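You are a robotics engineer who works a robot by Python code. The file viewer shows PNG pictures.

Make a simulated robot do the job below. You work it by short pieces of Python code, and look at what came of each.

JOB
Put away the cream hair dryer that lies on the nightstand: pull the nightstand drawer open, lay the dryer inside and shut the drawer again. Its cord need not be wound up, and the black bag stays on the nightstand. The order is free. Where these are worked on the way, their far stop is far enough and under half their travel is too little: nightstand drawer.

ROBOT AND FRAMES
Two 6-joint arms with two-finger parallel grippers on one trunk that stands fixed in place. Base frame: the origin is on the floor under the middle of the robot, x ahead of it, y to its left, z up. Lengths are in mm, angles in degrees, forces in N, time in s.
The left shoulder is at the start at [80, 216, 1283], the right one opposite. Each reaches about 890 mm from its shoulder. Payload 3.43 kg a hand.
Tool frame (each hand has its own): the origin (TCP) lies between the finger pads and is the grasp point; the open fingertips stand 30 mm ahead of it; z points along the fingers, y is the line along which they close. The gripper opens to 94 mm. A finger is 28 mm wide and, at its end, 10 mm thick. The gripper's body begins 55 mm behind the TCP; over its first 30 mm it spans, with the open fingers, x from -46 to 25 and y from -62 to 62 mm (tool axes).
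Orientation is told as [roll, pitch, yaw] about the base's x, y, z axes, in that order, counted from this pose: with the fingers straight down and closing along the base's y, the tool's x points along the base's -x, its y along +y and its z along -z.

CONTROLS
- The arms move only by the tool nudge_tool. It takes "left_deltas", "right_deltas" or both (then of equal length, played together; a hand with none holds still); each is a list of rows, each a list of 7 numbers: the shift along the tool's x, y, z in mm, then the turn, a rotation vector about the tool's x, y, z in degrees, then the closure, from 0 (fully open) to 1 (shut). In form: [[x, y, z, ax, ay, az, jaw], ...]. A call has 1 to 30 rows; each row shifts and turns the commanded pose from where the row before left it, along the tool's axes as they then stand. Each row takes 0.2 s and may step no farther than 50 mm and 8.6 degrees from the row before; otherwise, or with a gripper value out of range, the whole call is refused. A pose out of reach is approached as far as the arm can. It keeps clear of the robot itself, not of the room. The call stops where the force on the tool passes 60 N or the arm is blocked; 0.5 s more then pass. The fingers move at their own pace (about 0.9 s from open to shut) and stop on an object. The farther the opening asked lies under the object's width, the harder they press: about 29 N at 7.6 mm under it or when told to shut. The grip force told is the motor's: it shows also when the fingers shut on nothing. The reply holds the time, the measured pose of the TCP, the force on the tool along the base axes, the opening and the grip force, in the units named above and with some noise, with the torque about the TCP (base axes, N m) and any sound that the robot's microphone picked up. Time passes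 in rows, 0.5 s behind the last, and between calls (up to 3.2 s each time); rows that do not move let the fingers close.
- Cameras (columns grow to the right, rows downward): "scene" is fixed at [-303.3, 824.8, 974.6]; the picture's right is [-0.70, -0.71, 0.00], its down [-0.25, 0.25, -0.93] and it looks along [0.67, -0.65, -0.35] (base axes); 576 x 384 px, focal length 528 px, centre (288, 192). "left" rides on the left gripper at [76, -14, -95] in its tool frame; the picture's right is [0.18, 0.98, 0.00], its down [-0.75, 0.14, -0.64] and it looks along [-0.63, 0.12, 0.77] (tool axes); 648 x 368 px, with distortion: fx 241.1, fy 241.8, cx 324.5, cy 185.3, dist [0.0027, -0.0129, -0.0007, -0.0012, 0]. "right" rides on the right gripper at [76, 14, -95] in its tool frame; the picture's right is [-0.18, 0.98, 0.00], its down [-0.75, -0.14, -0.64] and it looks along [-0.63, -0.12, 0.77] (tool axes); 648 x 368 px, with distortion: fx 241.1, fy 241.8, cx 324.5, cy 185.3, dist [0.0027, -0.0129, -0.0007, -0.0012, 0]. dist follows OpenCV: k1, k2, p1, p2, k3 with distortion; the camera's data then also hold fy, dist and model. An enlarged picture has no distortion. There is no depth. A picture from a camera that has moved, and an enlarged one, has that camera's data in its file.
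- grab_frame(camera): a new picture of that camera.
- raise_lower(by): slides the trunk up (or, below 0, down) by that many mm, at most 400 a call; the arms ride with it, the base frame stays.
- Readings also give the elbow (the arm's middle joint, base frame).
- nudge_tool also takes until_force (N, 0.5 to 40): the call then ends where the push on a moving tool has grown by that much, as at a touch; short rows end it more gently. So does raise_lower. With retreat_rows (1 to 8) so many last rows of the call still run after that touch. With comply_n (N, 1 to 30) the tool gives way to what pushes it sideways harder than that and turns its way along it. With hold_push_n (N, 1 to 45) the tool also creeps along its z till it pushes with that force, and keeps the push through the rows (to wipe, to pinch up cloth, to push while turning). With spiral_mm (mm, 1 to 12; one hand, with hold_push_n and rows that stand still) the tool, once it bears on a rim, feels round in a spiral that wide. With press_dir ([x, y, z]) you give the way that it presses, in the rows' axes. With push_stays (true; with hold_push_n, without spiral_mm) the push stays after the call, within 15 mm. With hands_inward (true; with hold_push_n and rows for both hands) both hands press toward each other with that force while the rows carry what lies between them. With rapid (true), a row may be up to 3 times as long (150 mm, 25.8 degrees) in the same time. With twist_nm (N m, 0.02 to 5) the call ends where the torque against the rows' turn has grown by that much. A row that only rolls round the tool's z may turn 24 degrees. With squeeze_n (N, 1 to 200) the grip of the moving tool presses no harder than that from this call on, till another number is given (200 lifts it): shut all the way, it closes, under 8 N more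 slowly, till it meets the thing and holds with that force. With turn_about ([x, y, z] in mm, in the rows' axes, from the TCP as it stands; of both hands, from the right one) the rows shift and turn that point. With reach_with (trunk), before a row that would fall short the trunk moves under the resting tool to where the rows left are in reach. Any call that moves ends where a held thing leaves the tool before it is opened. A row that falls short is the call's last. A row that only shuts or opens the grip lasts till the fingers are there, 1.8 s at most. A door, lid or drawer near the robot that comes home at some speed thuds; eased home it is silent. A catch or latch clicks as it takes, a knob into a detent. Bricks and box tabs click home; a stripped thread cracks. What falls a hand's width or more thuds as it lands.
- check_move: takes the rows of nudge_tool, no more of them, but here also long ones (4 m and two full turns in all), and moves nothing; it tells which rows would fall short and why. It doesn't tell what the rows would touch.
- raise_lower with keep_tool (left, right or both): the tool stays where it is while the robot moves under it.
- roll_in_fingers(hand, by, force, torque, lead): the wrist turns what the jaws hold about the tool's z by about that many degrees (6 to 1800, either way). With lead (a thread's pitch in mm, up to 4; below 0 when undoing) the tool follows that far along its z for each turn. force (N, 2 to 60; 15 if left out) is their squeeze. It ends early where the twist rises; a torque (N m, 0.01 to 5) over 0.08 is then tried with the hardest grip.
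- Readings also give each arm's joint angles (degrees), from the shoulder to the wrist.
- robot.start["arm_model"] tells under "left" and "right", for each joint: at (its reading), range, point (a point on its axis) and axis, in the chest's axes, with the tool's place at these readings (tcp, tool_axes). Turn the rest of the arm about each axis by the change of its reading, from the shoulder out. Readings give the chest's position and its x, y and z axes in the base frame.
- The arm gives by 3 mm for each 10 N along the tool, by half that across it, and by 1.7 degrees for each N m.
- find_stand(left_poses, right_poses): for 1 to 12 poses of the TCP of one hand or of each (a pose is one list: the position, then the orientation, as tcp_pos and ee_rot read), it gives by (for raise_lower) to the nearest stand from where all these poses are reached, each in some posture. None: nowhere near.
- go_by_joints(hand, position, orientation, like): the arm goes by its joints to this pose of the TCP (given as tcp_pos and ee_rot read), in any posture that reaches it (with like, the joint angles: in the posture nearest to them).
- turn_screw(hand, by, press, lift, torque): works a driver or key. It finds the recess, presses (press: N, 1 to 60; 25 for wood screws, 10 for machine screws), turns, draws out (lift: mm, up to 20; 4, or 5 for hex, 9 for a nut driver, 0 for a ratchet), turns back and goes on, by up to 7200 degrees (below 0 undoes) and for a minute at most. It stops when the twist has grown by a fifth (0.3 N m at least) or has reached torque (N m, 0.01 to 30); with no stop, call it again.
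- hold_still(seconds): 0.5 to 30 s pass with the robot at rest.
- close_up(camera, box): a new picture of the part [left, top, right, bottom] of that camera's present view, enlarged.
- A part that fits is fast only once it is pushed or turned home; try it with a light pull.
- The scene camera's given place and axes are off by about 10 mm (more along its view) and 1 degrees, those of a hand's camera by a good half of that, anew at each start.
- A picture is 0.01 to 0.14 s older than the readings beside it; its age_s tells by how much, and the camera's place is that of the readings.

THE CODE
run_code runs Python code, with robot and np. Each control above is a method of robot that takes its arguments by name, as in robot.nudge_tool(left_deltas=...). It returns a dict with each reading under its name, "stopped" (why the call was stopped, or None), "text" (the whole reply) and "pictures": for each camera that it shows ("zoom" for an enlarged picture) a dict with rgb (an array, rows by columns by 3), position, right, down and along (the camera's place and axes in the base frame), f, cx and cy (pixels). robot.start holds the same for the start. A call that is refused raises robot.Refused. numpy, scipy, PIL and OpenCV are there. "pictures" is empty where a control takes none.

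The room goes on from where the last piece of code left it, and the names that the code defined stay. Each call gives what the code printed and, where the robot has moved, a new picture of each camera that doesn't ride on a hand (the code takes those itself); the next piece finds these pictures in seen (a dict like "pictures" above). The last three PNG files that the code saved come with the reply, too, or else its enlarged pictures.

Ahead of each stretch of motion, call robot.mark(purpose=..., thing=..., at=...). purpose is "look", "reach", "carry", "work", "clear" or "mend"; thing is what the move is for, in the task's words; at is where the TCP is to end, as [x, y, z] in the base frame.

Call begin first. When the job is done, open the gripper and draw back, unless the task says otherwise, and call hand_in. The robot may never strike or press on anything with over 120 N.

Request:
begin()

```text
The code runs in /workdir/runs/start0.
clock: 0.0
left_tcp_pos: [299.7, 349.8, 769.5]
left_ee_rot: [-0.1, 0.0, 0.1]
left_contact_force: [0.4, 0.4, 0.2]
left_ft_torque: [0.0, -0.01, -0.02]
left_finger_gap: 94.0
left_grip_force: 0.1
left_joint angles: [31.2, -15.0, 0.0, 120.9, 0.0, -105.9, -31.3]
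left_elbow: [31.3, 182.9, 922.6]
right_tcp_pos: [459.0, 36.2, 847.6]
right_ee_rot: [0.0, 0.0, -0.1]
right_contact_force: [0.5, 0.1, 0.6]
right_ft_torque: [0.0, -0.03, 0.01]
right_finger_gap: 93.6
right_grip_force: 0.0
right_joint angles: [-33.7, 18.9, 0.0, 96.3, 0.0, -115.2, 33.7]
right_elbow: [209.3, -131.6, 951.3]
trunk travel left (down, up): [-615.0, 225.0]
chest position: [-0.6, 0.5, 1283.3]
chest axes: [[1.0, -0.0002, -0.0002], [0.0002, 1.0, -0.0001], [0.0002, 0.0001, 1.0]]
at 0 s; pictures: scene
```

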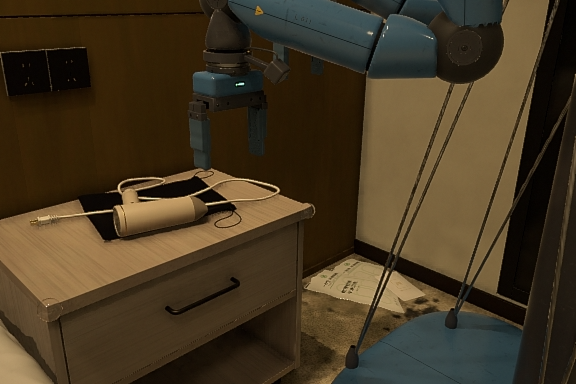

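```python
from PIL import Image
import json
print(robot.start.keys())
print(robot.start['arm_model'])
def save(p,name,s=1):
    im=Image.fromarray(np.asarray(p['rgb']).astype(np.uint8))
    if s!=1: im=im.resize((int(im.width*s),int(im.height*s)),Image.LANCZOS)
    im.save(name)
def info(p): 
    print({k:(np.round(v,4).tolist() if not isinstance(v,(str,type(None))) else v) for k,v in p.items() if k!='rgb'}, p['rgb'].shape)
S0=robot.start['pictures']['scene']; info(S0)
r=robot.grab_frame(camera='left'); L0=r['pictures']['left']; info(L0); save(L0,'l0.png',2)
r=robot.grab_frame(camera='right'); R0=r['pictures']['right']; info(R0); save(R0,'r0.png',2)
r=robot.close_up(camera='scene',box=[0,140,330,384]); Z0=r['pictures']['zoom']; info(Z0); save(Z0,'z0.png')
```

```text
dict_keys(['stopped', 'text', 'clock', 'left_tcp_pos', 'left_ee_rot', 'left_contact_force', 'left_ft_torque', 'left_finger_gap', 'left_grip_force', 'left_joint angles', 'left_elbow', 'right_tcp_pos', 'right_ee_rot', 'right_contact_force', 'right_ft_torque', 'right_finger_gap', 'right_grip_force', 'right_joint angles', 'right_elbow', 'trunk travel left (down, up)', 'chest position', 'chest axes', 'pictures', 'arm_model'])
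{'left': {'at': [31.23, -14.97, 0.0, 120.9, 0.0, -105.92, -31.25], 'range': [[-107.0, 107.0], [-66.0, 124.0], [0.0, 0.0], [2.0, 147.0], [-164.0, 164.0], [-115.0, 115.0], [-172.0, 172.0]], 'point': [[79.8, 215.5, 102.1], [79.8, 215.5, 0.2], [55.8, 201.0, -104.8], [30.4, 185.6, -359.5], [122.6, 241.5, -367.2], [300.2, 349.2, -307.8], [300.2, 349.2, -377.8]], 'axis': [[-0.0002, -0.0001, 1.0], [0.5185, -0.8551, 0.0], [0.0, 0.0, 0.0], [0.5185, -0.8551, 0.0], [-0.8222, -0.4986, -0.2747], [0.5185, -0.8551, 0.0], [-0.0003, -0.0002, 1.0]], 'slides': [False, False, False, False, False, False, False], 'tcp': [300.2, 349.2, -512.8], 'tool_axes': [[-1.0, 0.0003, -0.0003], [0.0003, 1.0, 0.0002], [0.0003, 0.0002, -1.0]]}, 'right': {'at': [-33.71, 18.87, 0.0, 96.28, 0.0, -115.16, 33.71], 'range': [[-107.0, 107.0], [-66.0, 124.0], [0.0, 0.0], [2.0, 147.0], [-164.0, 164.0], [-115.0, 115.0], [-172.0, 172.0]], 'point': [[79.8, -215.7, 102.1], [79.8, -215.7, 0.2], [109.1, -196.2, -102.7], [206.5, -131.2, -330.7], [296.1, -71.4, -321.0], [458.7, 37.0, -229.2], [458.7, 37.0, -299.2]], 'axis': [[0.0002, 0.0001, -1.0], [0.5549, -0.8319, 0.0], [0.0, 0.0, 0.0], [0.5549, -0.8319, 0.0], [0.7529, 0.5023, 0.4253], [0.5549, -0.8319, 0.0001], [0.0002, 0.0, -1.0]], 'slides': [False, False, False, False, False, False, False], 'tcp': [458.7, 37.0, -434.2], 'tool_axes': [[-1.0, 0.0001, -0.0002], [0.0001, 1.0, 0.0], [0.0002, 0.0, -1.0]]}}
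{'position': [-303.3, 824.8, 974.6], 'right': [-0.7005, -0.7136, 0.0], 'down': [-0.2533, 0.2486, -0.9349], 'along': [0.6672, -0.6549, -0.3549], 'f': 527.5, 'cx': 288.0, 'cy': 192.0, 'age_s': 0.034} (384, 576, 3)
{'position': [224.8, 337.5, 864.9], 'right': [-0.1831, 0.9831, -0.0008], 'down': [0.7535, 0.1409, 0.6421], 'along': [0.6314, 0.117, -0.7666], 'f': 241.1, 'cx': 324.5, 'cy': 185.3, 'fy': 241.8, 'dist': [0.0027, -0.0129, -0.0007, -0.0012, 0.0], 'model': 'radial', 'age_s': 0.044} (368, 648, 3)
{'position': [382.4, 53.1, 944.0], 'right': [0.1825, 0.9832, 0.0006], 'down': [0.7543, -0.1403, 0.6413], 'along': [0.6306, -0.1166, -0.7673], 'f': 241.1, 'cx': 324.5, 'cy': 185.3, 'fy': 241.8, 'dist': [0.0027, -0.0129, -0.0007, -0.0012, 0.0], 'model': 'radial', 'age_s': 0.05} (368, 648, 3)
{'position': [-303.3, 824.8, 974.6], 'right': [-0.7005, -0.7136, 0.0], 'down': [-0.2533, 0.2486, -0.9349], 'along': [0.6672, -0.6549, -0.3549], 'f': 830.2, 'cx': 453.2, 'cy': 81.8, 'age_s': 0.034} (384, 576, 3)
at 0 s; pictures: l0.png, r0.png, z0.png
```

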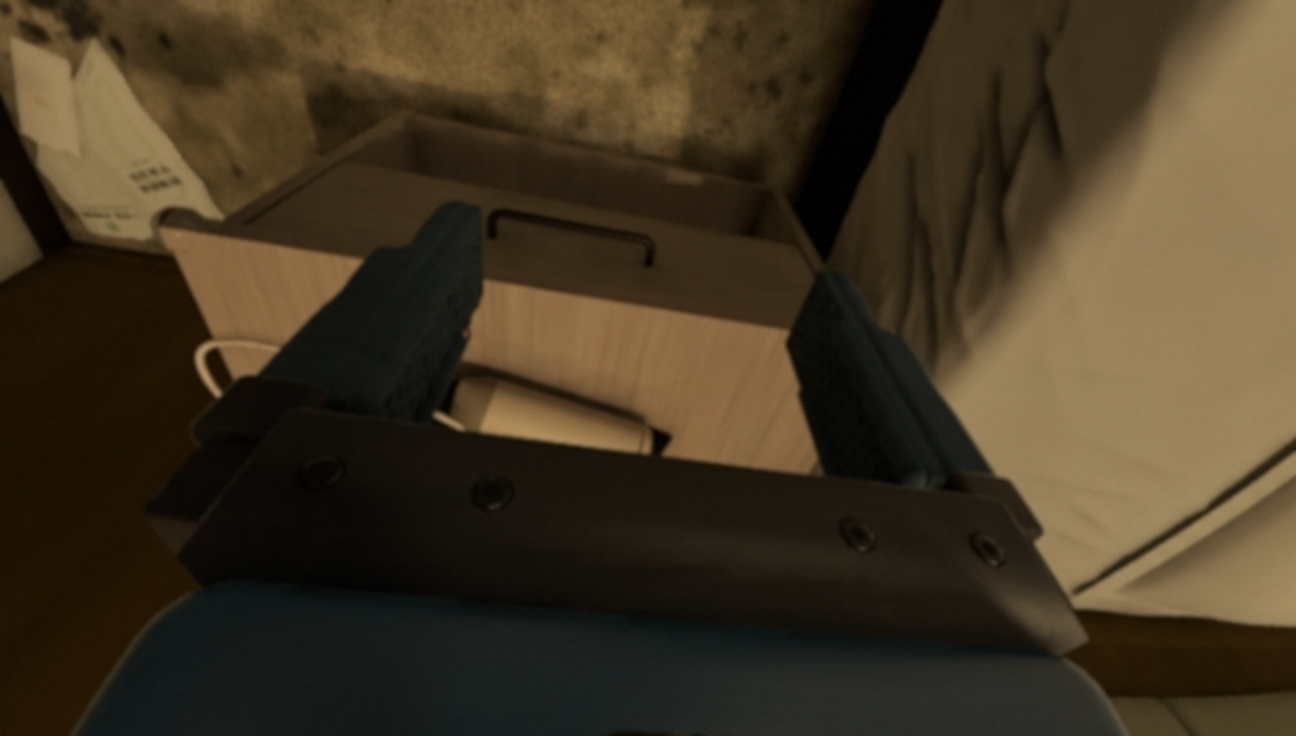

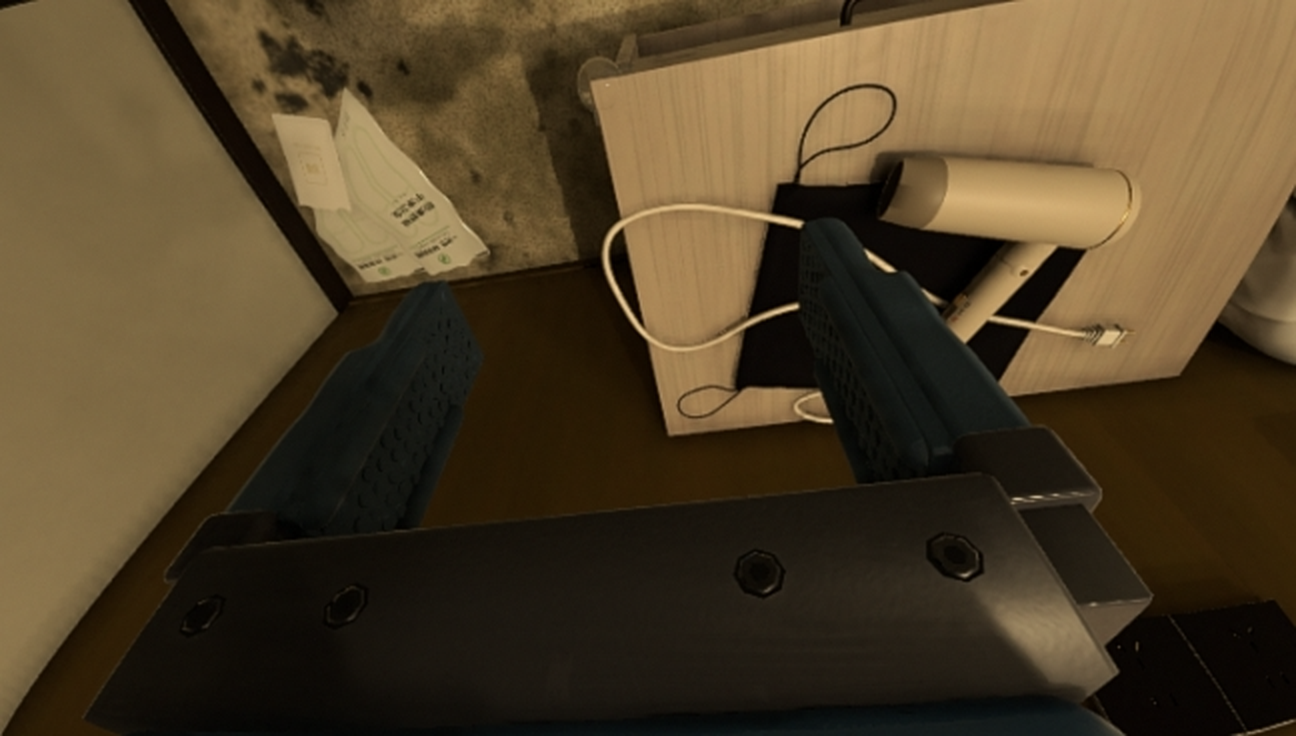

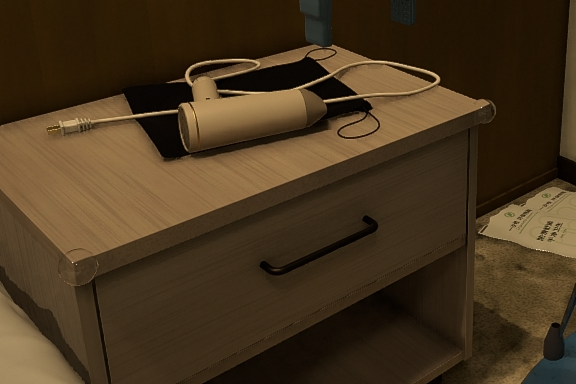

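```python
def zoom(cam,box,name,s=2,g=1.0):
    r=robot.close_up(camera=cam,box=box); p=r['pictures']['zoom']
    a=(255*(np.asarray(p['rgb'])/255.)**g).astype(np.uint8)
    im=Image.fromarray(a); im=im.resize((int(im.width*s),int(im.height*s)),Image.LANCZOS); im.save(name)
    info(p)
    return p
Z1=zoom('scene',[15,150,165,250],'z1.png',2,0.7)
Z2=zoom('scene',[150,150,330,270],'z2.png',2,0.7)
Z3=zoom('right',[280,20,620,220],'z3.png',2,0.7)
```

```text
{'position': [-303.3, 824.8, 974.6], 'right': [-0.7005, -0.7136, 0.0], 'down': [-0.2533, 0.2486, -0.9349], 'along': [0.6672, -0.6549, -0.3549], 'f': 2025.7, 'cx': 1048.3, 'cy': 161.3, 'age_s': 0.034} (384, 576, 3)
{'position': [-303.3, 824.8, 974.6], 'right': [-0.7005, -0.7136, 0.0], 'down': [-0.2533, 0.2486, -0.9349], 'along': [0.6672, -0.6549, -0.3549], 'f': 1688.1, 'cx': 441.6, 'cy': 134.4, 'age_s': 0.034} (384, 576, 3)
{'position': [382.4, 53.1, 944.0], 'right': [0.1825, 0.9832, 0.0006], 'down': [0.7543, -0.1403, 0.6413], 'along': [0.6306, -0.1166, -0.7673], 'f': 424.7, 'cx': 85.3, 'cy': 308.4, 'age_s': 0.05} (372, 648, 3)
at 0 s; pictures: z1.png, z2.png, z3.png
```

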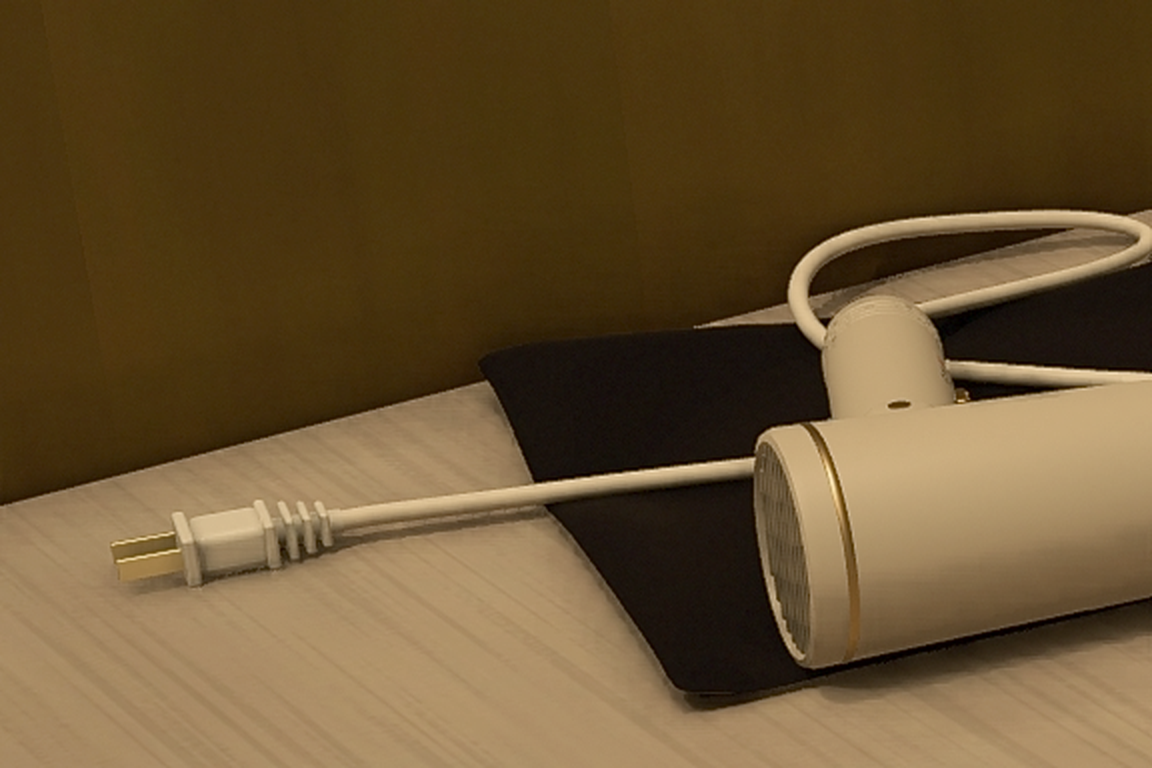

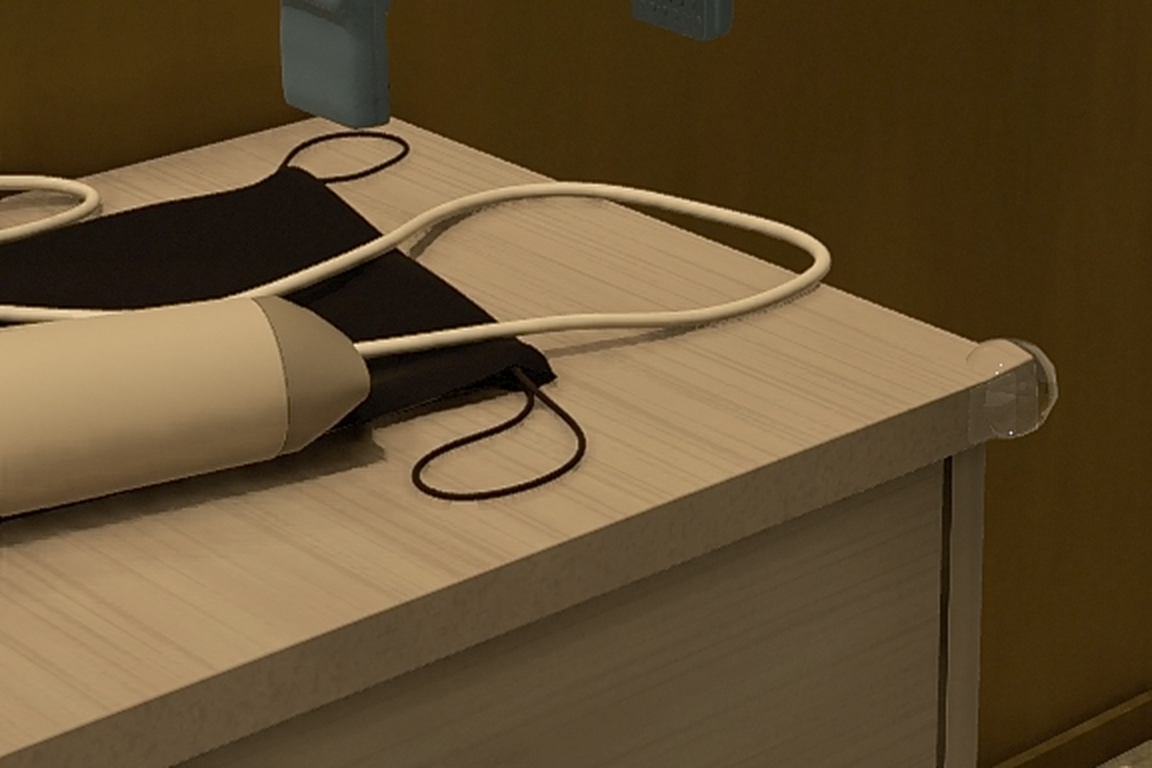

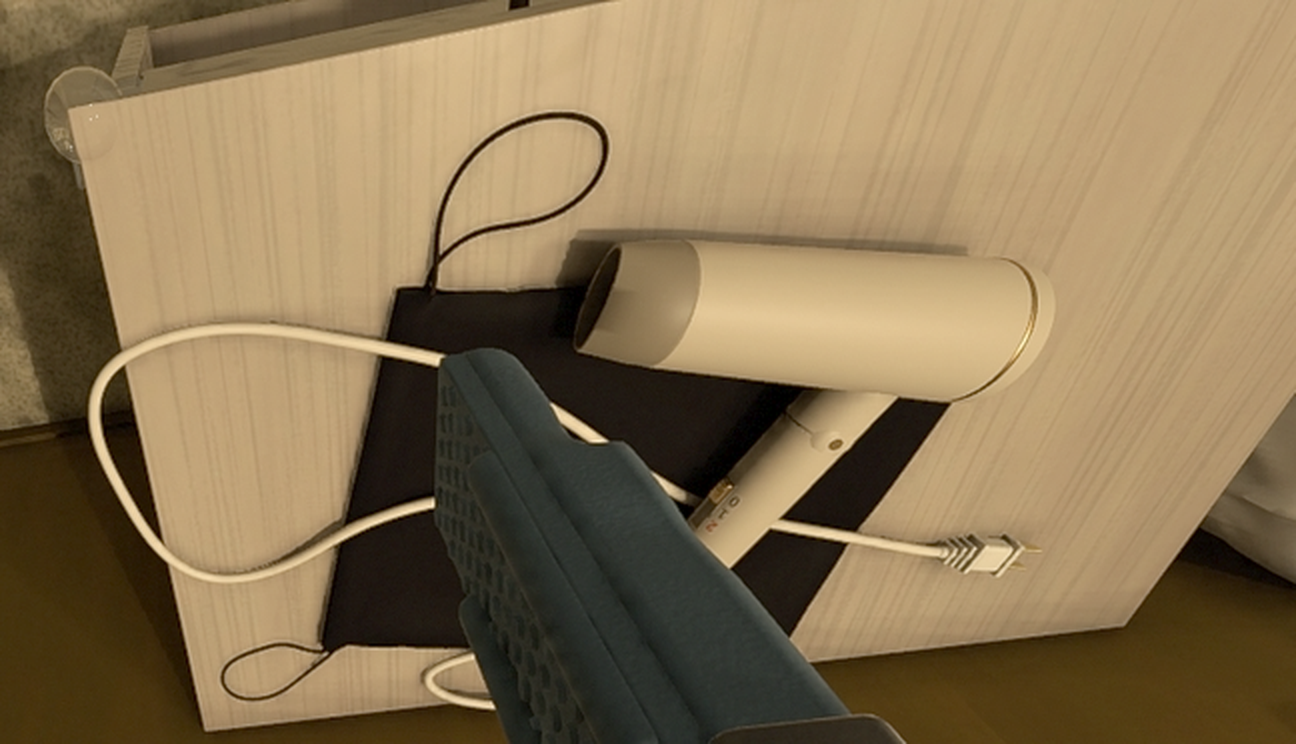

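```python
import cv2
def ray(p,u,v):
    fx=p['f']; fy=p.get('fy',fx)
    if p.get('dist') is not None:
        K=np.array([[fx,0,p['cx']],[0,fy,p['cy']],[0,0,1.]])
        x,y=cv2.undistortPoints(np.array([[[u,v]]],float),K,np.array(p['dist'],float))[0,0]
    else: x=(u-p['cx'])/fx; y=(v-p['cy'])/fy
    d=x*np.array(p['right'])+y*np.array(p['down'])+np.array(p['along'])
    return np.array(p['position'],float), d/np.linalg.norm(d)
def tri(*obs):
    A=np.zeros((3,3)); b=np.zeros(3); rs=[]
    for p,u,v in obs:
        o,d=ray(p,u,v); M=np.eye(3)-np.outer(d,d); A+=M; b+=M@o; rs.append((o,M))
    X=np.linalg.solve(A,b)
    return np.round(X,1),[round(float(np.linalg.norm(M@(X-o))),1) for o,M in rs]
def onz(p,u,v,z,ax=2):
    o,d=ray(p,u,v); return np.round(o+d*(z-o[ax])/d[ax],1)
def proj(p,X):
    X=np.array(X,float)-np.array(p['position']); z=X@np.array(p['along'])
    x=X@np.array(p['right'])/z; y=X@np.array(p['down'])/z
    if p.get('dist') is not None:
        k1,k2,p1,p2,k3=p['dist']; r2=x*x+y*y; k=1+k1*r2+k2*r2*r2
        x,y=x*k+2*p1*x*y+p2*(r2+2*x*x), y*k+p1*(r2+2*y*y)+2*p2*x*y
    return np.array([p['cx']+p['f']*x,p['cy']+p.get('fy',p['f'])*y]).T
print('front right corner',tri((Z2,1035/2,360/2),(Z3,69/2,109/2),(L0,160/2,226/2)))
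print('back right corner',tri((Z2,372/2,108/2),(Z3,205/2,730/2)))
print('plug relief',tri((Z1,335/2,520/2),(Z3,940/2,552/2)))
print('bag corner',tri((Z2,553/2,376/2),(Z3,397/2,289/2)))
print('bag corner2',tri((Z2,288/2,168/2),(Z3,325/2,650/2)))
print('hinge screw',tri((Z1,900/2,404/2),(Z3,836/2,444/2)))
Z4=zoom('left',[190,70,370,180],'z4.png',2,0.6)
Z5=zoom('scene',[140,255,260,335],'z5.png',2,0.6)
Z6=zoom('scene',[0,240,216,384],'z6.png',2,0.6)
```

```text
front right corner (array([443.8,   1.9, 517.9]), [10.0, 5.4, 5.1])
back right corner (array([856.5,  -5.1, 512.1]), [5.0, 5.0])
plug relief (array([760.7, 455. , 528.6]), [1.9, 1.9])
bag corner (array([550. , 140.9, 519.1]), [6.1, 6.1])
bag corner2 (array([782.3,  89. , 524.3]), [6.7, 6.7])
hinge screw (array([646.6, 343.5, 564.4]), [1.8, 1.8])
{'position': [224.8, 337.5, 864.9], 'right': [-0.1831, 0.9831, -0.0008], 'down': [0.7535, 0.1409, 0.6421], 'along': [0.6314, 0.117, -0.7666], 'f': 817.6, 'cx': 474.6, 'cy': 389.7, 'age_s': 0.044} (372, 648, 3)
{'position': [-303.3, 824.8, 974.6], 'right': [-0.7005, -0.7136, 0.0], 'down': [-0.2533, 0.2486, -0.9349], 'along': [0.6672, -0.6549, -0.3549], 'f': 2532.1, 'cx': 710.4, 'cy': -302.4, 'age_s': 0.034} (384, 576, 3)
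{'position': [-303.3, 824.8, 974.6], 'right': [-0.7005, -0.7136, 0.0], 'down': [-0.2533, 0.2486, -0.9349], 'along': [0.6672, -0.6549, -0.3549], 'f': 1406.7, 'cx': 768.0, 'cy': -128.0, 'age_s': 0.034} (384, 576, 3)
at 0 s; pictures: z4.png, z5.png, z6.png
```

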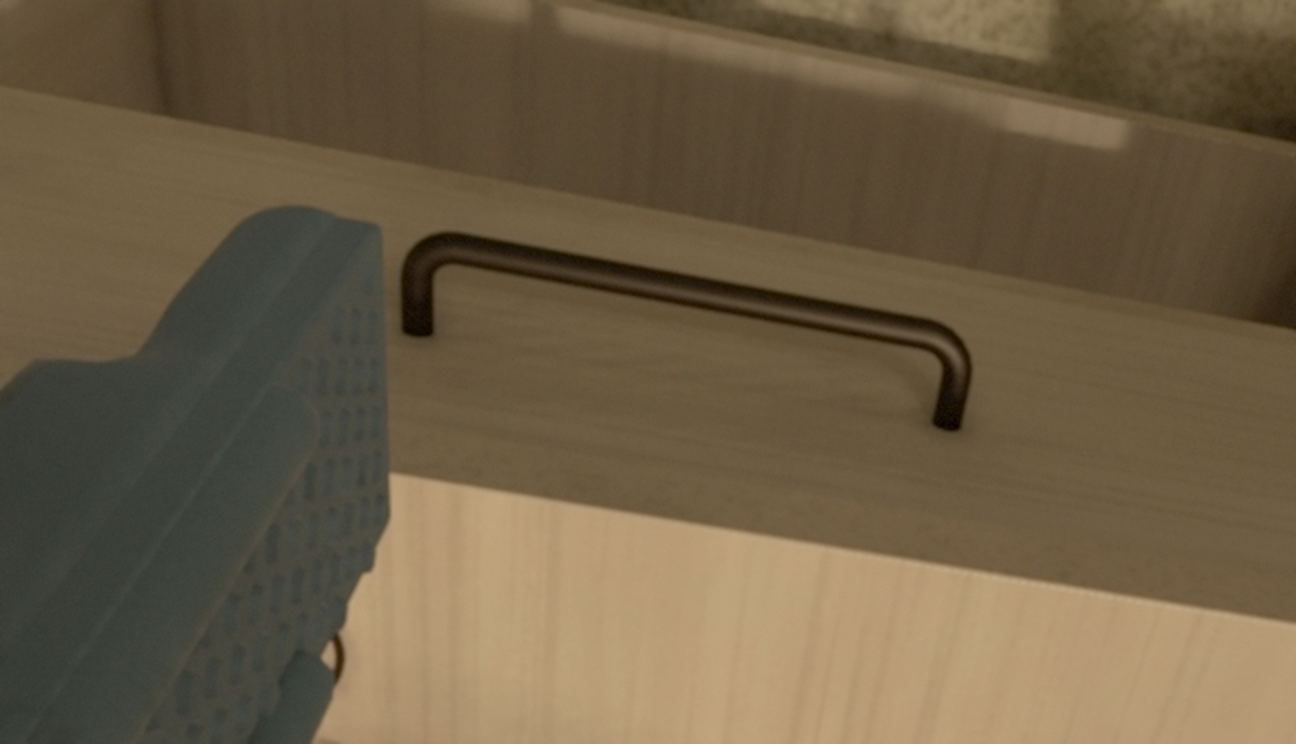

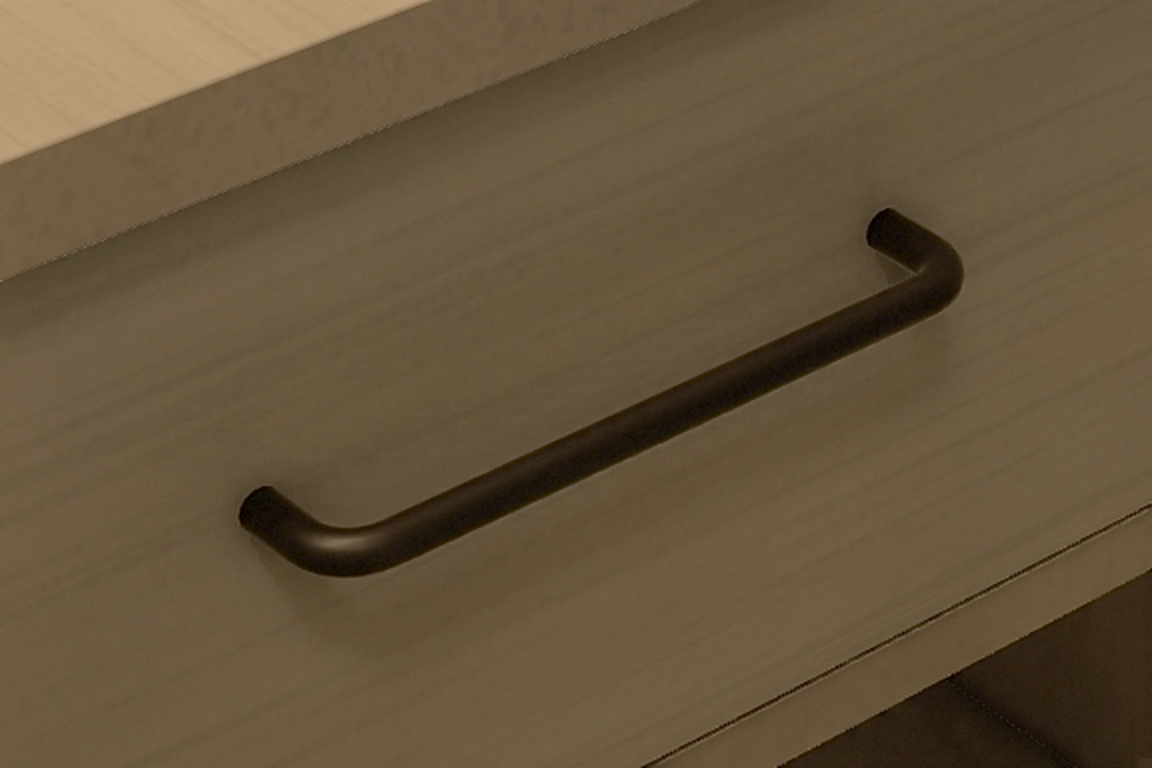

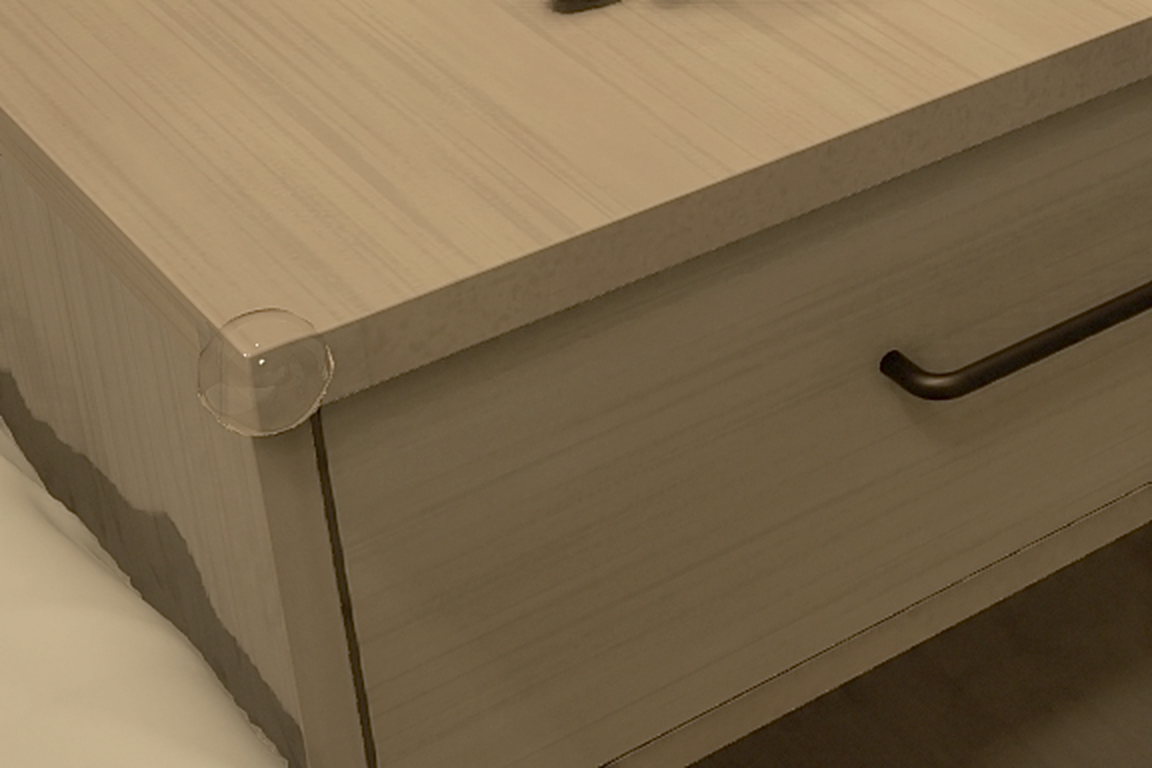

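```python
from scipy.optimize import least_squares
from scipy.spatial.transform import Rotation as Rot
print('handle R',tri((Z5,882/2,228/2),(Z4,418/2,330/2)))
print('handle L',tri((Z5,258/2,505/2),(Z4,947/2,424/2)))
def adj(p,d):
    q=dict(p); R=Rot.from_rotvec(np.radians(d[3:6])).as_matrix()
    q['position']=np.array(p['position'])+d[:3]
    for k in('right','down','along'): q[k]=R@np.array(p[k])
    return q
Z7=zoom('scene',[170,60,320,180],'z7.png',2,0.6)
Z8=zoom('left',[60,40,260,200],'z8.png',2,0.6)
Z9=zoom('left',[200,80,450,240],'z9.png',2,0.6)
```

```text
handle R (array([462. , 227.2, 413.7]), [7.5, 7.5])
handle L (array([463.9, 384.5, 412.9]), [6.7, 6.7])
{'position': [-303.3, 824.8, 974.6], 'right': [-0.7005, -0.7136, 0.0], 'down': [-0.2533, 0.2486, -0.9349], 'along': [0.6672, -0.6549, -0.3549], 'f': 1688.1, 'cx': 425.6, 'cy': 422.4, 'age_s': 0.034} (384, 576, 3)
{'position': [224.8, 337.5, 864.9], 'right': [-0.1831, 0.9831, -0.0008], 'down': [0.7535, 0.1409, 0.6421], 'along': [0.6314, 0.117, -0.7666], 'f': 548.2, 'cx': 705.6, 'cy': 337.7, 'age_s': 0.044} (372, 648, 3)
{'position': [224.8, 337.5, 864.9], 'right': [-0.1831, 0.9831, -0.0008], 'down': [0.7535, 0.1409, 0.6421], 'along': [0.6314, 0.117, -0.7666], 'f': 561.3, 'cx': 322.1, 'cy': 244.7, 'age_s': 0.044} (372, 648, 3)
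at 0 s; pictures: z7.png, z8.png, z9.png
```

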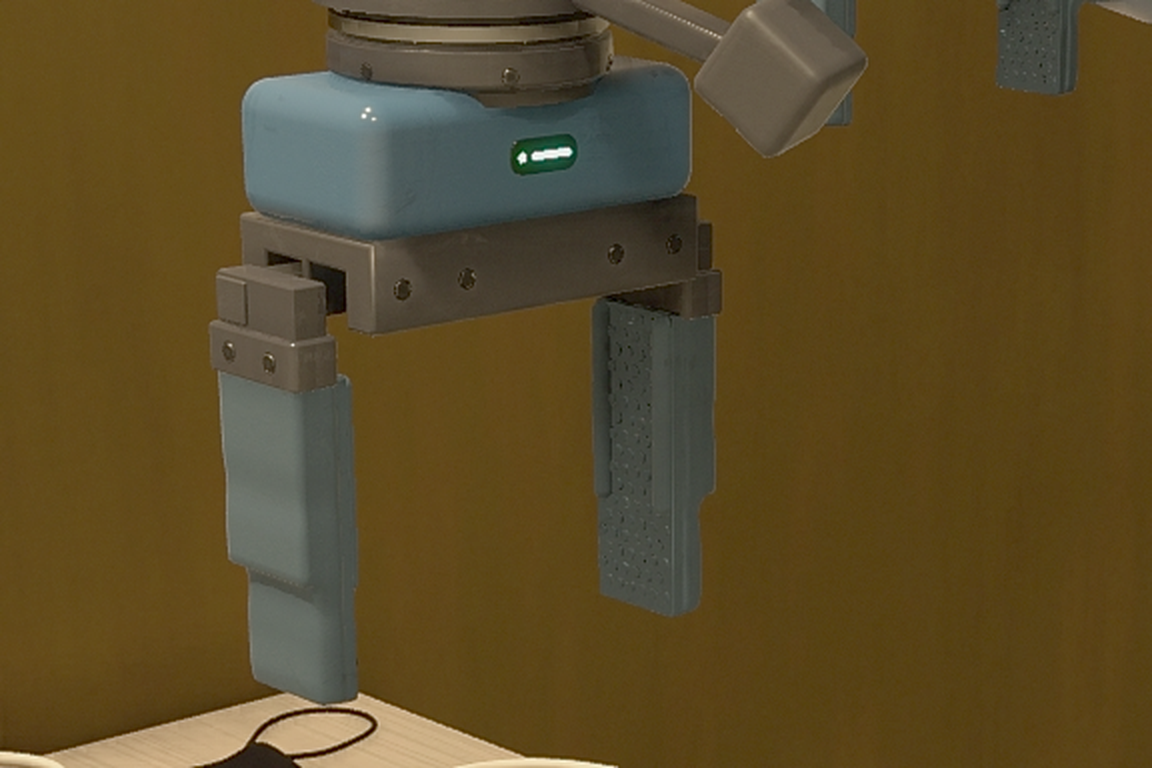

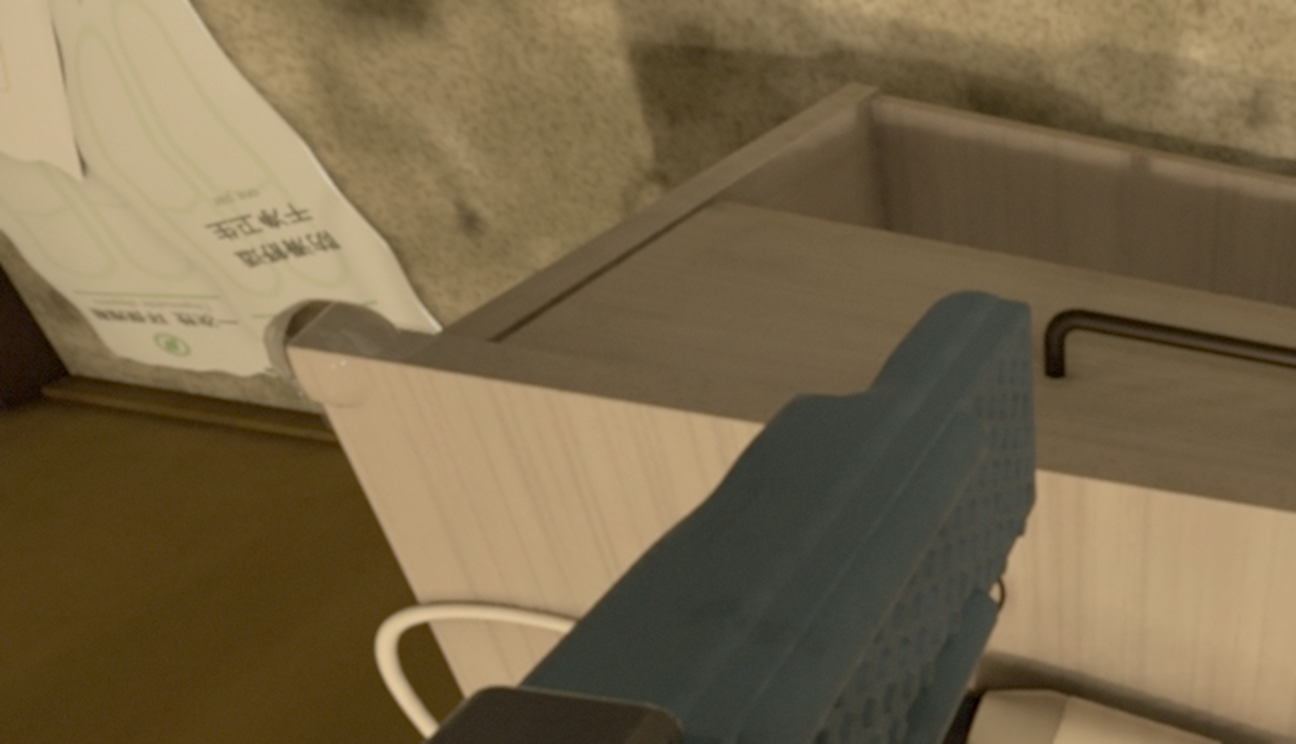

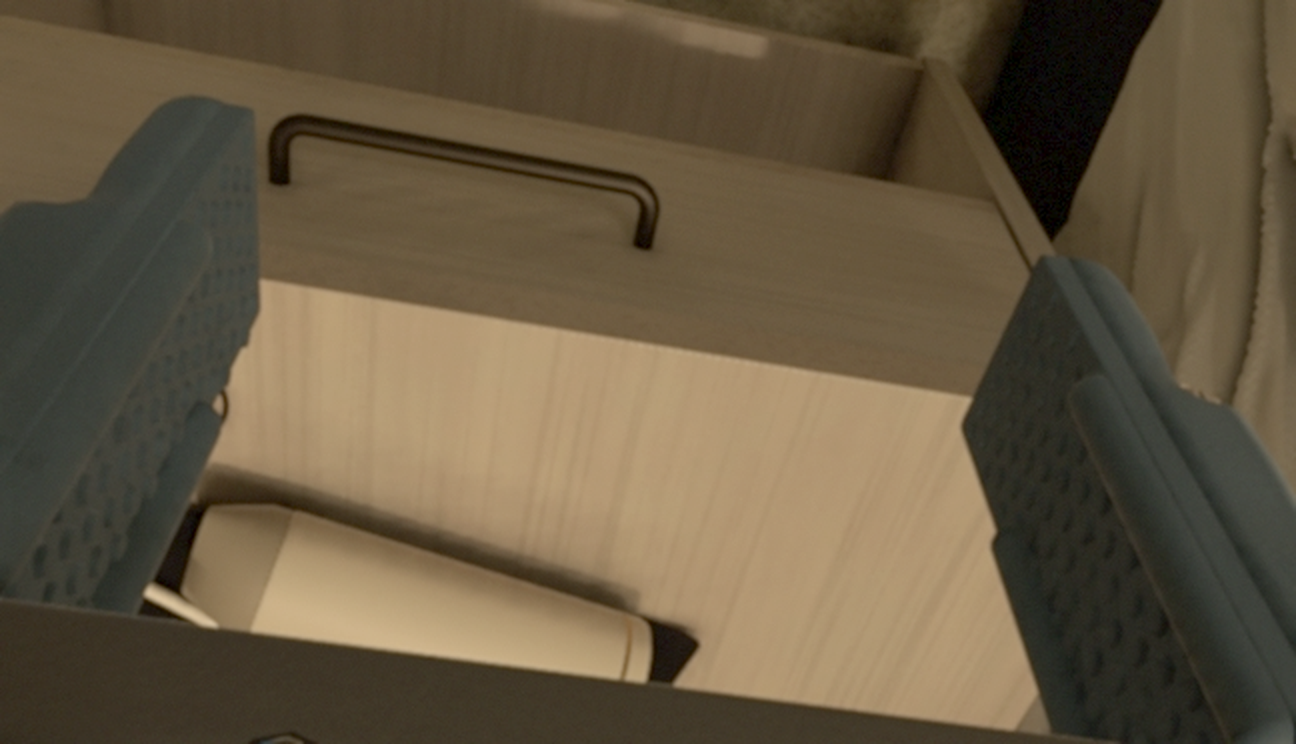

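```python
# params: scene6,left6,right6, yaw, xf,yr,zt, W, D, hx(face offset), hy1,hy2,hz + free points
free={'plug':([760,455,528],[('s',Z1,335,520),('r',Z3,940,552)]),
 'bag1':([550,141,519],[('s',Z2,553,376),('r',Z3,397,289)]),
 'bag2':([782,89,524],[('s',Z2,288,168),('r',Z3,325,650)]),
 'screw':([646,343,564],[('s',Z1,900,404),('r',Z3,836,444)]),
 'bag3':([600,420,520],[('s',Z1,690,697),('l',Z9,699,643)]),
 'dBR':([462,30,320],[('l',Z8,720,201),('s',Z0,466*2,238*2)]),
}
names=list(free)
def model(x):
    C={'s':x[0:6],'l':x[6:12],'r':x[12:18]}
    yaw,xf,yr,zt,W,D,hx,hy1,hy2,hz=x[18:28]
    ex=np.array([np.cos(np.radians(yaw)),np.sin(np.radians(yaw)),0]); ey=np.array([-ex[1],ex[0],0])
    N=lambda a,b,z: np.array([xf,yr,0])+a*ex+b*ey+np.array([0,0,z])
    return C,N,x[18:28]
def res(x):
    C,N,(yaw,xf,yr,zt,W,D,hx,hy1,hy2,hz)=model(x); r=[]
    def ob(c,p,u,v,X,s=3): r.extend((proj(adj(p,C[c]),X)*2-[u,v])/s)
    def ln(c,p,u,v,A,B,s=2):
        q=adj(p,C[c]); a=proj(q,A)*2; b=proj(q,B)*2; d=(b-a)/np.linalg.norm(b-a); w=np.array([u,v])-a
        r.append((d[0]*w[1]-d[1]*w[0])/s)
    FR,FL,BR,BL=N(0,0,zt),N(0,W,zt),N(D,0,zt),N(D,W,zt)
    ob('s',Z2,1035,360,FR,8); ob('r',Z3,69,109,FR); ob('l',Z8,288,347,FR)
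    ob('r',Z3,205,730,BR); ob('s',Z2,372,108,BR,6); ob('r',Z3,1125,625,BL); ob('s',Z6,247,358,FL)
    ln('l',Z9,262,279,FR,FL); ln('l',Z9,970,397,FR,FL); ln('r',Z3,620,1,FR,FL); ln('s',Z2,0,757,FR,FL); ln('s',Z2,950,392,FR,FL);ln('s',Z6,1150,16,FR,FL)
    ln('l',Z9,1020,725,FL,BL); ln('s',Z6,0,108,FL,BL); ln('r',Z3,1295,395,FL,BL)
    ln('s',Z1,0,505,BL,BR); ln('s',Z1,480,381,BL,BR); ln('l',Z8,465,695,FR,BR); ln('s',Z2,900,312,FR,BR)
    ob('s',Z5,882,228,N(hx,hy1,hz)); ob('l',Z4,418,330,N(hx,hy1,hz)); ob('s',Z5,258,505,N(hx,hy2,hz)); ob('l',Z4,947,424,N(hx,hy2,hz))
    r.append(((hy1+hy2)/2-W/2)/5)
    T=np.array([299.7,349.8,739.5])
    for (u,v,dx,dy) in [(252,680,14,57),(357,698,-14,47),(601,595,14,-47),(672,617,-14,-47),(702,610,-14,-57)]: ob('s',Z7,u,v,T+[dx,dy,0],7)
    T=np.array([459,36.2,817.6])
    for (u,v,dx,dy) in [(997,85,14,-47),(1058,95,-14,-47)]: ob('s',Z7,u,v,T+[dx,dy,0],7)
    for i,n in enumerate(names):
        for c,p,u,v in free[n][1]: ob(c,p,u,v,x[28+3*i:31+3*i],6)
    r.extend(x[0:3]/10); r.extend(x[3:6]/0.8)
    for k in (6,12): r.extend(x[k:k+3]/4); r.extend(x[k+3:k+6]/0.5)
    return np.array(r)
x0=np.r_[np.zeros(18),[0,445,0,518,600,410,15,225,385,413],np.concatenate([free[n][0] for n in names])]
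sol=least_squares(res,x0,loss='soft_l1'); x=sol.x
np.set_printoptions(suppress=True,precision=2,linewidth=160)
print(x[:18].reshape(3,6)); print('yaw,xf,yr,zt,W,D,hx,hy1,hy2,hz',x[18:28]); print(dict(zip(names,x[28:].reshape(-1,3)))); print(sol.fun)
print(np.sqrt(np.diag(np.linalg.inv(sol.jac.T@sol.jac)))[18:28])
CAL,NS,_=model(x)
```

```text
[[ 1.43  5.84  7.62 -0.58  0.74 -0.36]
 [ 1.27  1.28 -0.84 -0.27 -0.74  0.14]
 [ 3.63  3.77 -5.26 -0.39 -0.2   0.58]]
yaw,xf,yr,zt,W,D,hx,hy1,hy2,hz [ -0.12 446.     0.54 521.31 598.93 395.9   19.68 220.49 379.47 412.44]
{'plug': array([753.22, 450.93, 528.63]), 'bag1': array([546.67, 138.43, 523.71]), 'bag2': array([771.31,  90.26, 531.25]), 'screw': array([641.31, 339.61, 565.8 ]), 'bag3': array([592.73, 429.66, 526.06]), 'dBR': array([461.44,  31.39, 303.73])}
[-0.12  0.28  0.48  0.49  0.53 -0.21 -0.13 -0.14 -0.87 -0.5   0.32  0.24 -0.12  0.35 -0.16  0.25  0.31 -1.04  1.    0.05 -0.01 -0.06 -0.5   0.09 -0.35 -0.57
 -0.67  0.11 -0.26  0.16  0.36  0.18  0.31  0.06 -0.01  0.1  -0.11  0.02  0.56  0.24 -0.7  -0.26 -0.09  0.12 -0.05 -0.02 -0.39  0.14 -0.17  0.12 -0.01 -0.02
 -0.02 -0.04  0.35  0.15  0.38  0.37  0.25  0.19  0.31  0.43 -0.02 -0.02 -0.03 -0.04 -0.28 -0.3  -0.23 -0.91 -0.16 -0.13 -0.44  0.05  0.14  0.58  0.76 -0.73
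  0.92 -0.45  0.32  0.32 -0.21 -0.53 -1.48  0.29  0.91  0.94 -1.31 -0.77 -0.4   1.16]
[0.28 4.13 4.73 3.18 5.4  4.63 1.77 2.64 3.69 4.21]
at 0 s; pictures: none, as the robot has not moved
```

```python
def cs(p): return adj(p,CAL['s'])
def cl(p): return adj(p,CAL['l'])
def cr(p): return adj(p,CAL['r'])
def ortho(p,z,xr=(420,880),yr=(-60,640),s=1.5,g=0.6,grid=True):
    xs=np.arange(xr[1],xr[0],-1/s); ys=np.arange(yr[1],yr[0],-1/s)
    Y,X=np.meshgrid(ys,xs); P=np.stack([X.ravel(),Y.ravel(),np.full(X.size,z)],1)
    uv=proj(p,P).reshape(X.shape+(2,)).astype(np.float32)-0.5
    a=(255*(np.asarray(p['rgb'])/255.)**g).astype(np.uint8)
    o=cv2.remap(a,uv[...,0],uv[...,1],cv2.INTER_CUBIC)
    if grid:
        ov=o.copy()
        for xx in range(int(np.ceil(xr[0]/50)*50),xr[1],50):
            v=int((xr[1]-xx)*s); cv2.line(ov,(0,v),(o.shape[1],v),(0,255,255),1); cv2.putText(o,str(xx),(2,v-2),0,0.4,(255,255,255),1)
        for yy in range(int(np.ceil(yr[0]/50)*50),yr[1],50):
            u=int((yr[1]-yy)*s); cv2.line(ov,(u,0),(u,o.shape[0]),(0,255,255),1); cv2.putText(o,str(yy),(u+2,12),0,0.4,(255,255,255),1)
        o=cv2.addWeighted(o,0.8,ov,0.2,0)
    return o
Za=robot.close_up(camera='scene',box=[20,130,290,290])['pictures']['zoom']
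Image.fromarray(ortho(cs(Za),530)).save('o1.png')
Image.fromarray(ortho(cr(Z3),530)).save('o2.png')
print('bar', onz(cl(Z4),700/2,293/2,412.4), onz(cs(Z5),650/2,420/2,412.4))
Zb=zoom('scene',[280,180,576,384],'zb.png',2,0.6)
```

```text
bar [438.6 301.7 412.4] [438.6 304.6 412.4]
{'position': [-303.3, 824.8, 974.6], 'right': [-0.7005, -0.7136, 0.0], 'down': [-0.2533, 0.2486, -0.9349], 'along': [0.6672, -0.6549, -0.3549], 'f': 993.0, 'cx': 33.9, 'cy': 22.6, 'age_s': 0.034} (384, 576, 3)
at 0 s; pictures: o1.png, o2.png, zb.png
```

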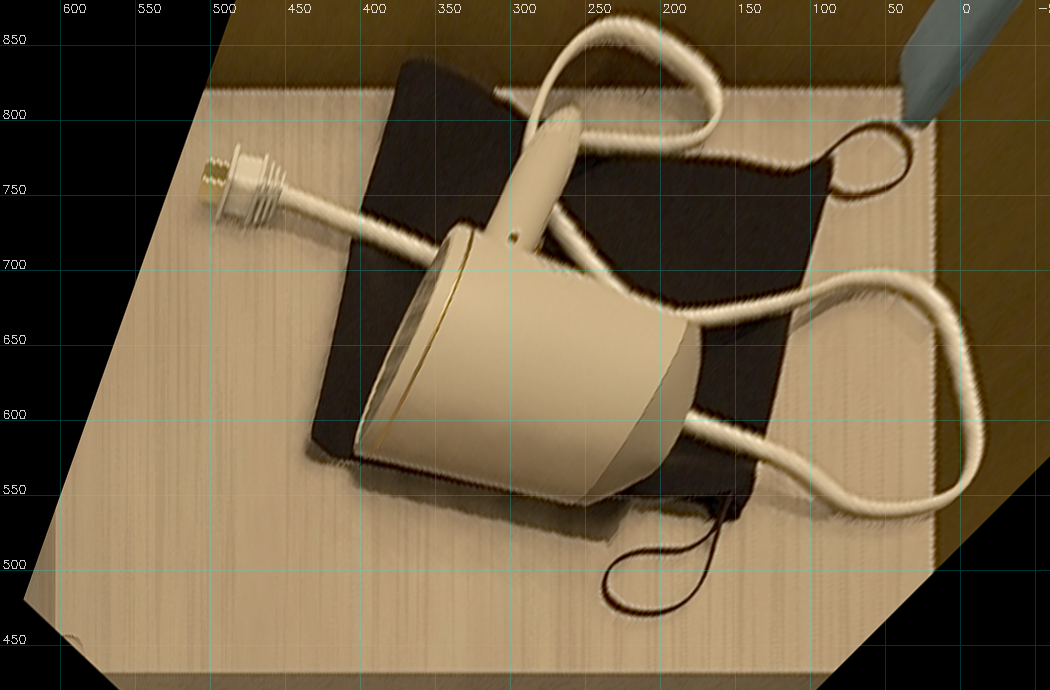

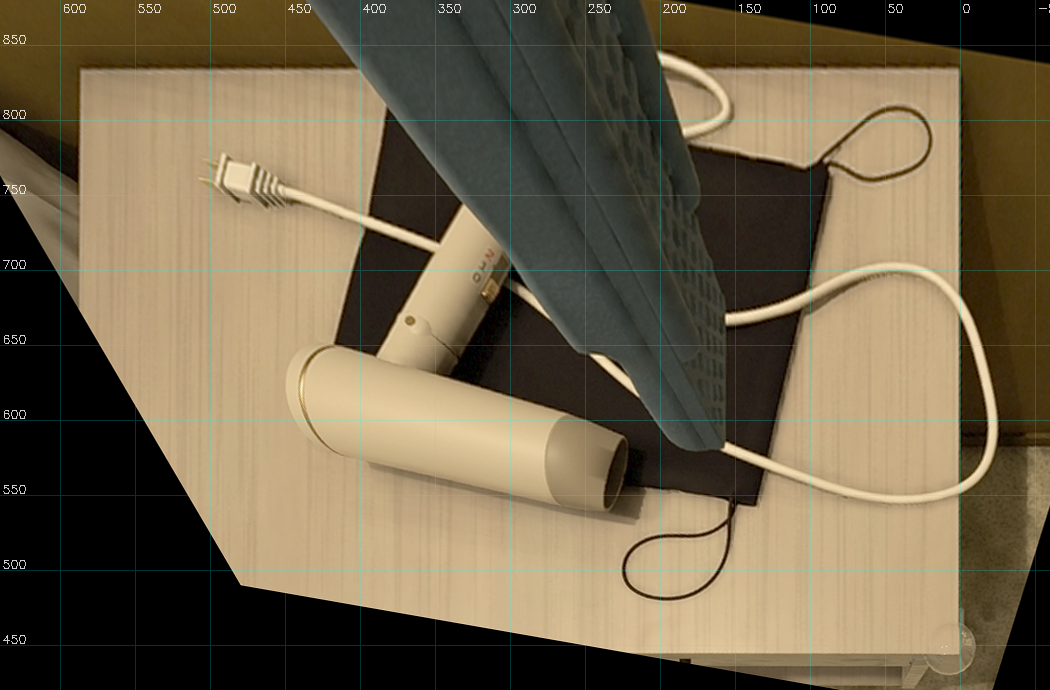

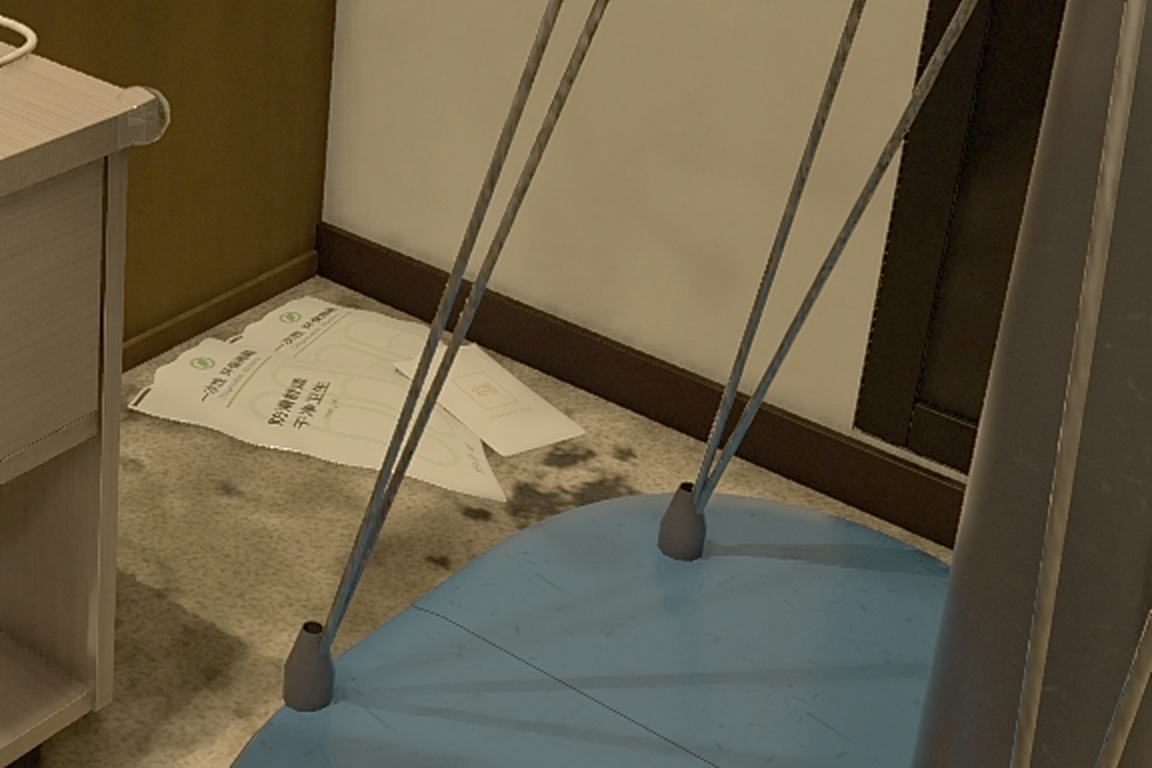

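```python
def symfit(p,a,b,x0):
    f=lambda X: np.r_[proj(p,X)-a, proj(p,X*[1,-1,1])-b]
    s=least_squares(f,np.array(x0,float)); return s.x,s.fun
print(symfit(cs(Zb),np.array([313,628])/2,np.array([688,488])/2,[200,170,250]))
for z in (200,250,300): print(z,[onz(cs(Zb),u/2,v/2,z) for u,v in [(230,768),(285,705),(415,605),(520,530),(640,493)]])
Zc=zoom('scene',[300,0,576,184],'zc.png',2,0.6)
a=(255*(np.asarray(S0['rgb'])/255.)**0.6).astype(np.uint8); Image.fromarray(a).resize((1152,768),Image.LANCZOS).save('s0.png')
```

```text
(array([172.53, 151.67, 340.86]), array([ 14.26,  19.65, -17.16, -23.64]))
200 [array([266.1, 118.6, 200. ]), array([278.6,  54.3, 200. ]), array([282.2, -80.4, 200. ]), array([ 281.8, -199.7,  200. ]), array([ 248.5, -299.2,  200. ])]
250 [array([229.8, 164.1, 250. ]), array([241.5, 103.9, 250. ]), array([244.9, -22.1, 250. ]), array([ 244.5, -133.9,  250. ]), array([ 213.3, -227. ,  250. ])]
300 [array([193.5, 209.6, 300. ]), array([204.4, 153.6, 300. ]), array([207.6,  36.1, 300. ]), array([207.2, -68. , 300. ]), array([ 178.1, -154.7,  300. ])]
{'position': [-303.3, 824.8, 974.6], 'right': [-0.7005, -0.7136, 0.0], 'down': [-0.2533, 0.2486, -0.9349], 'along': [0.6672, -0.6549, -0.3549], 'f': 1100.9, 'cx': -25.0, 'cy': 400.7, 'age_s': 0.034} (384, 576, 3)
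at 0 s; pictures: zc.png, s0.png
```

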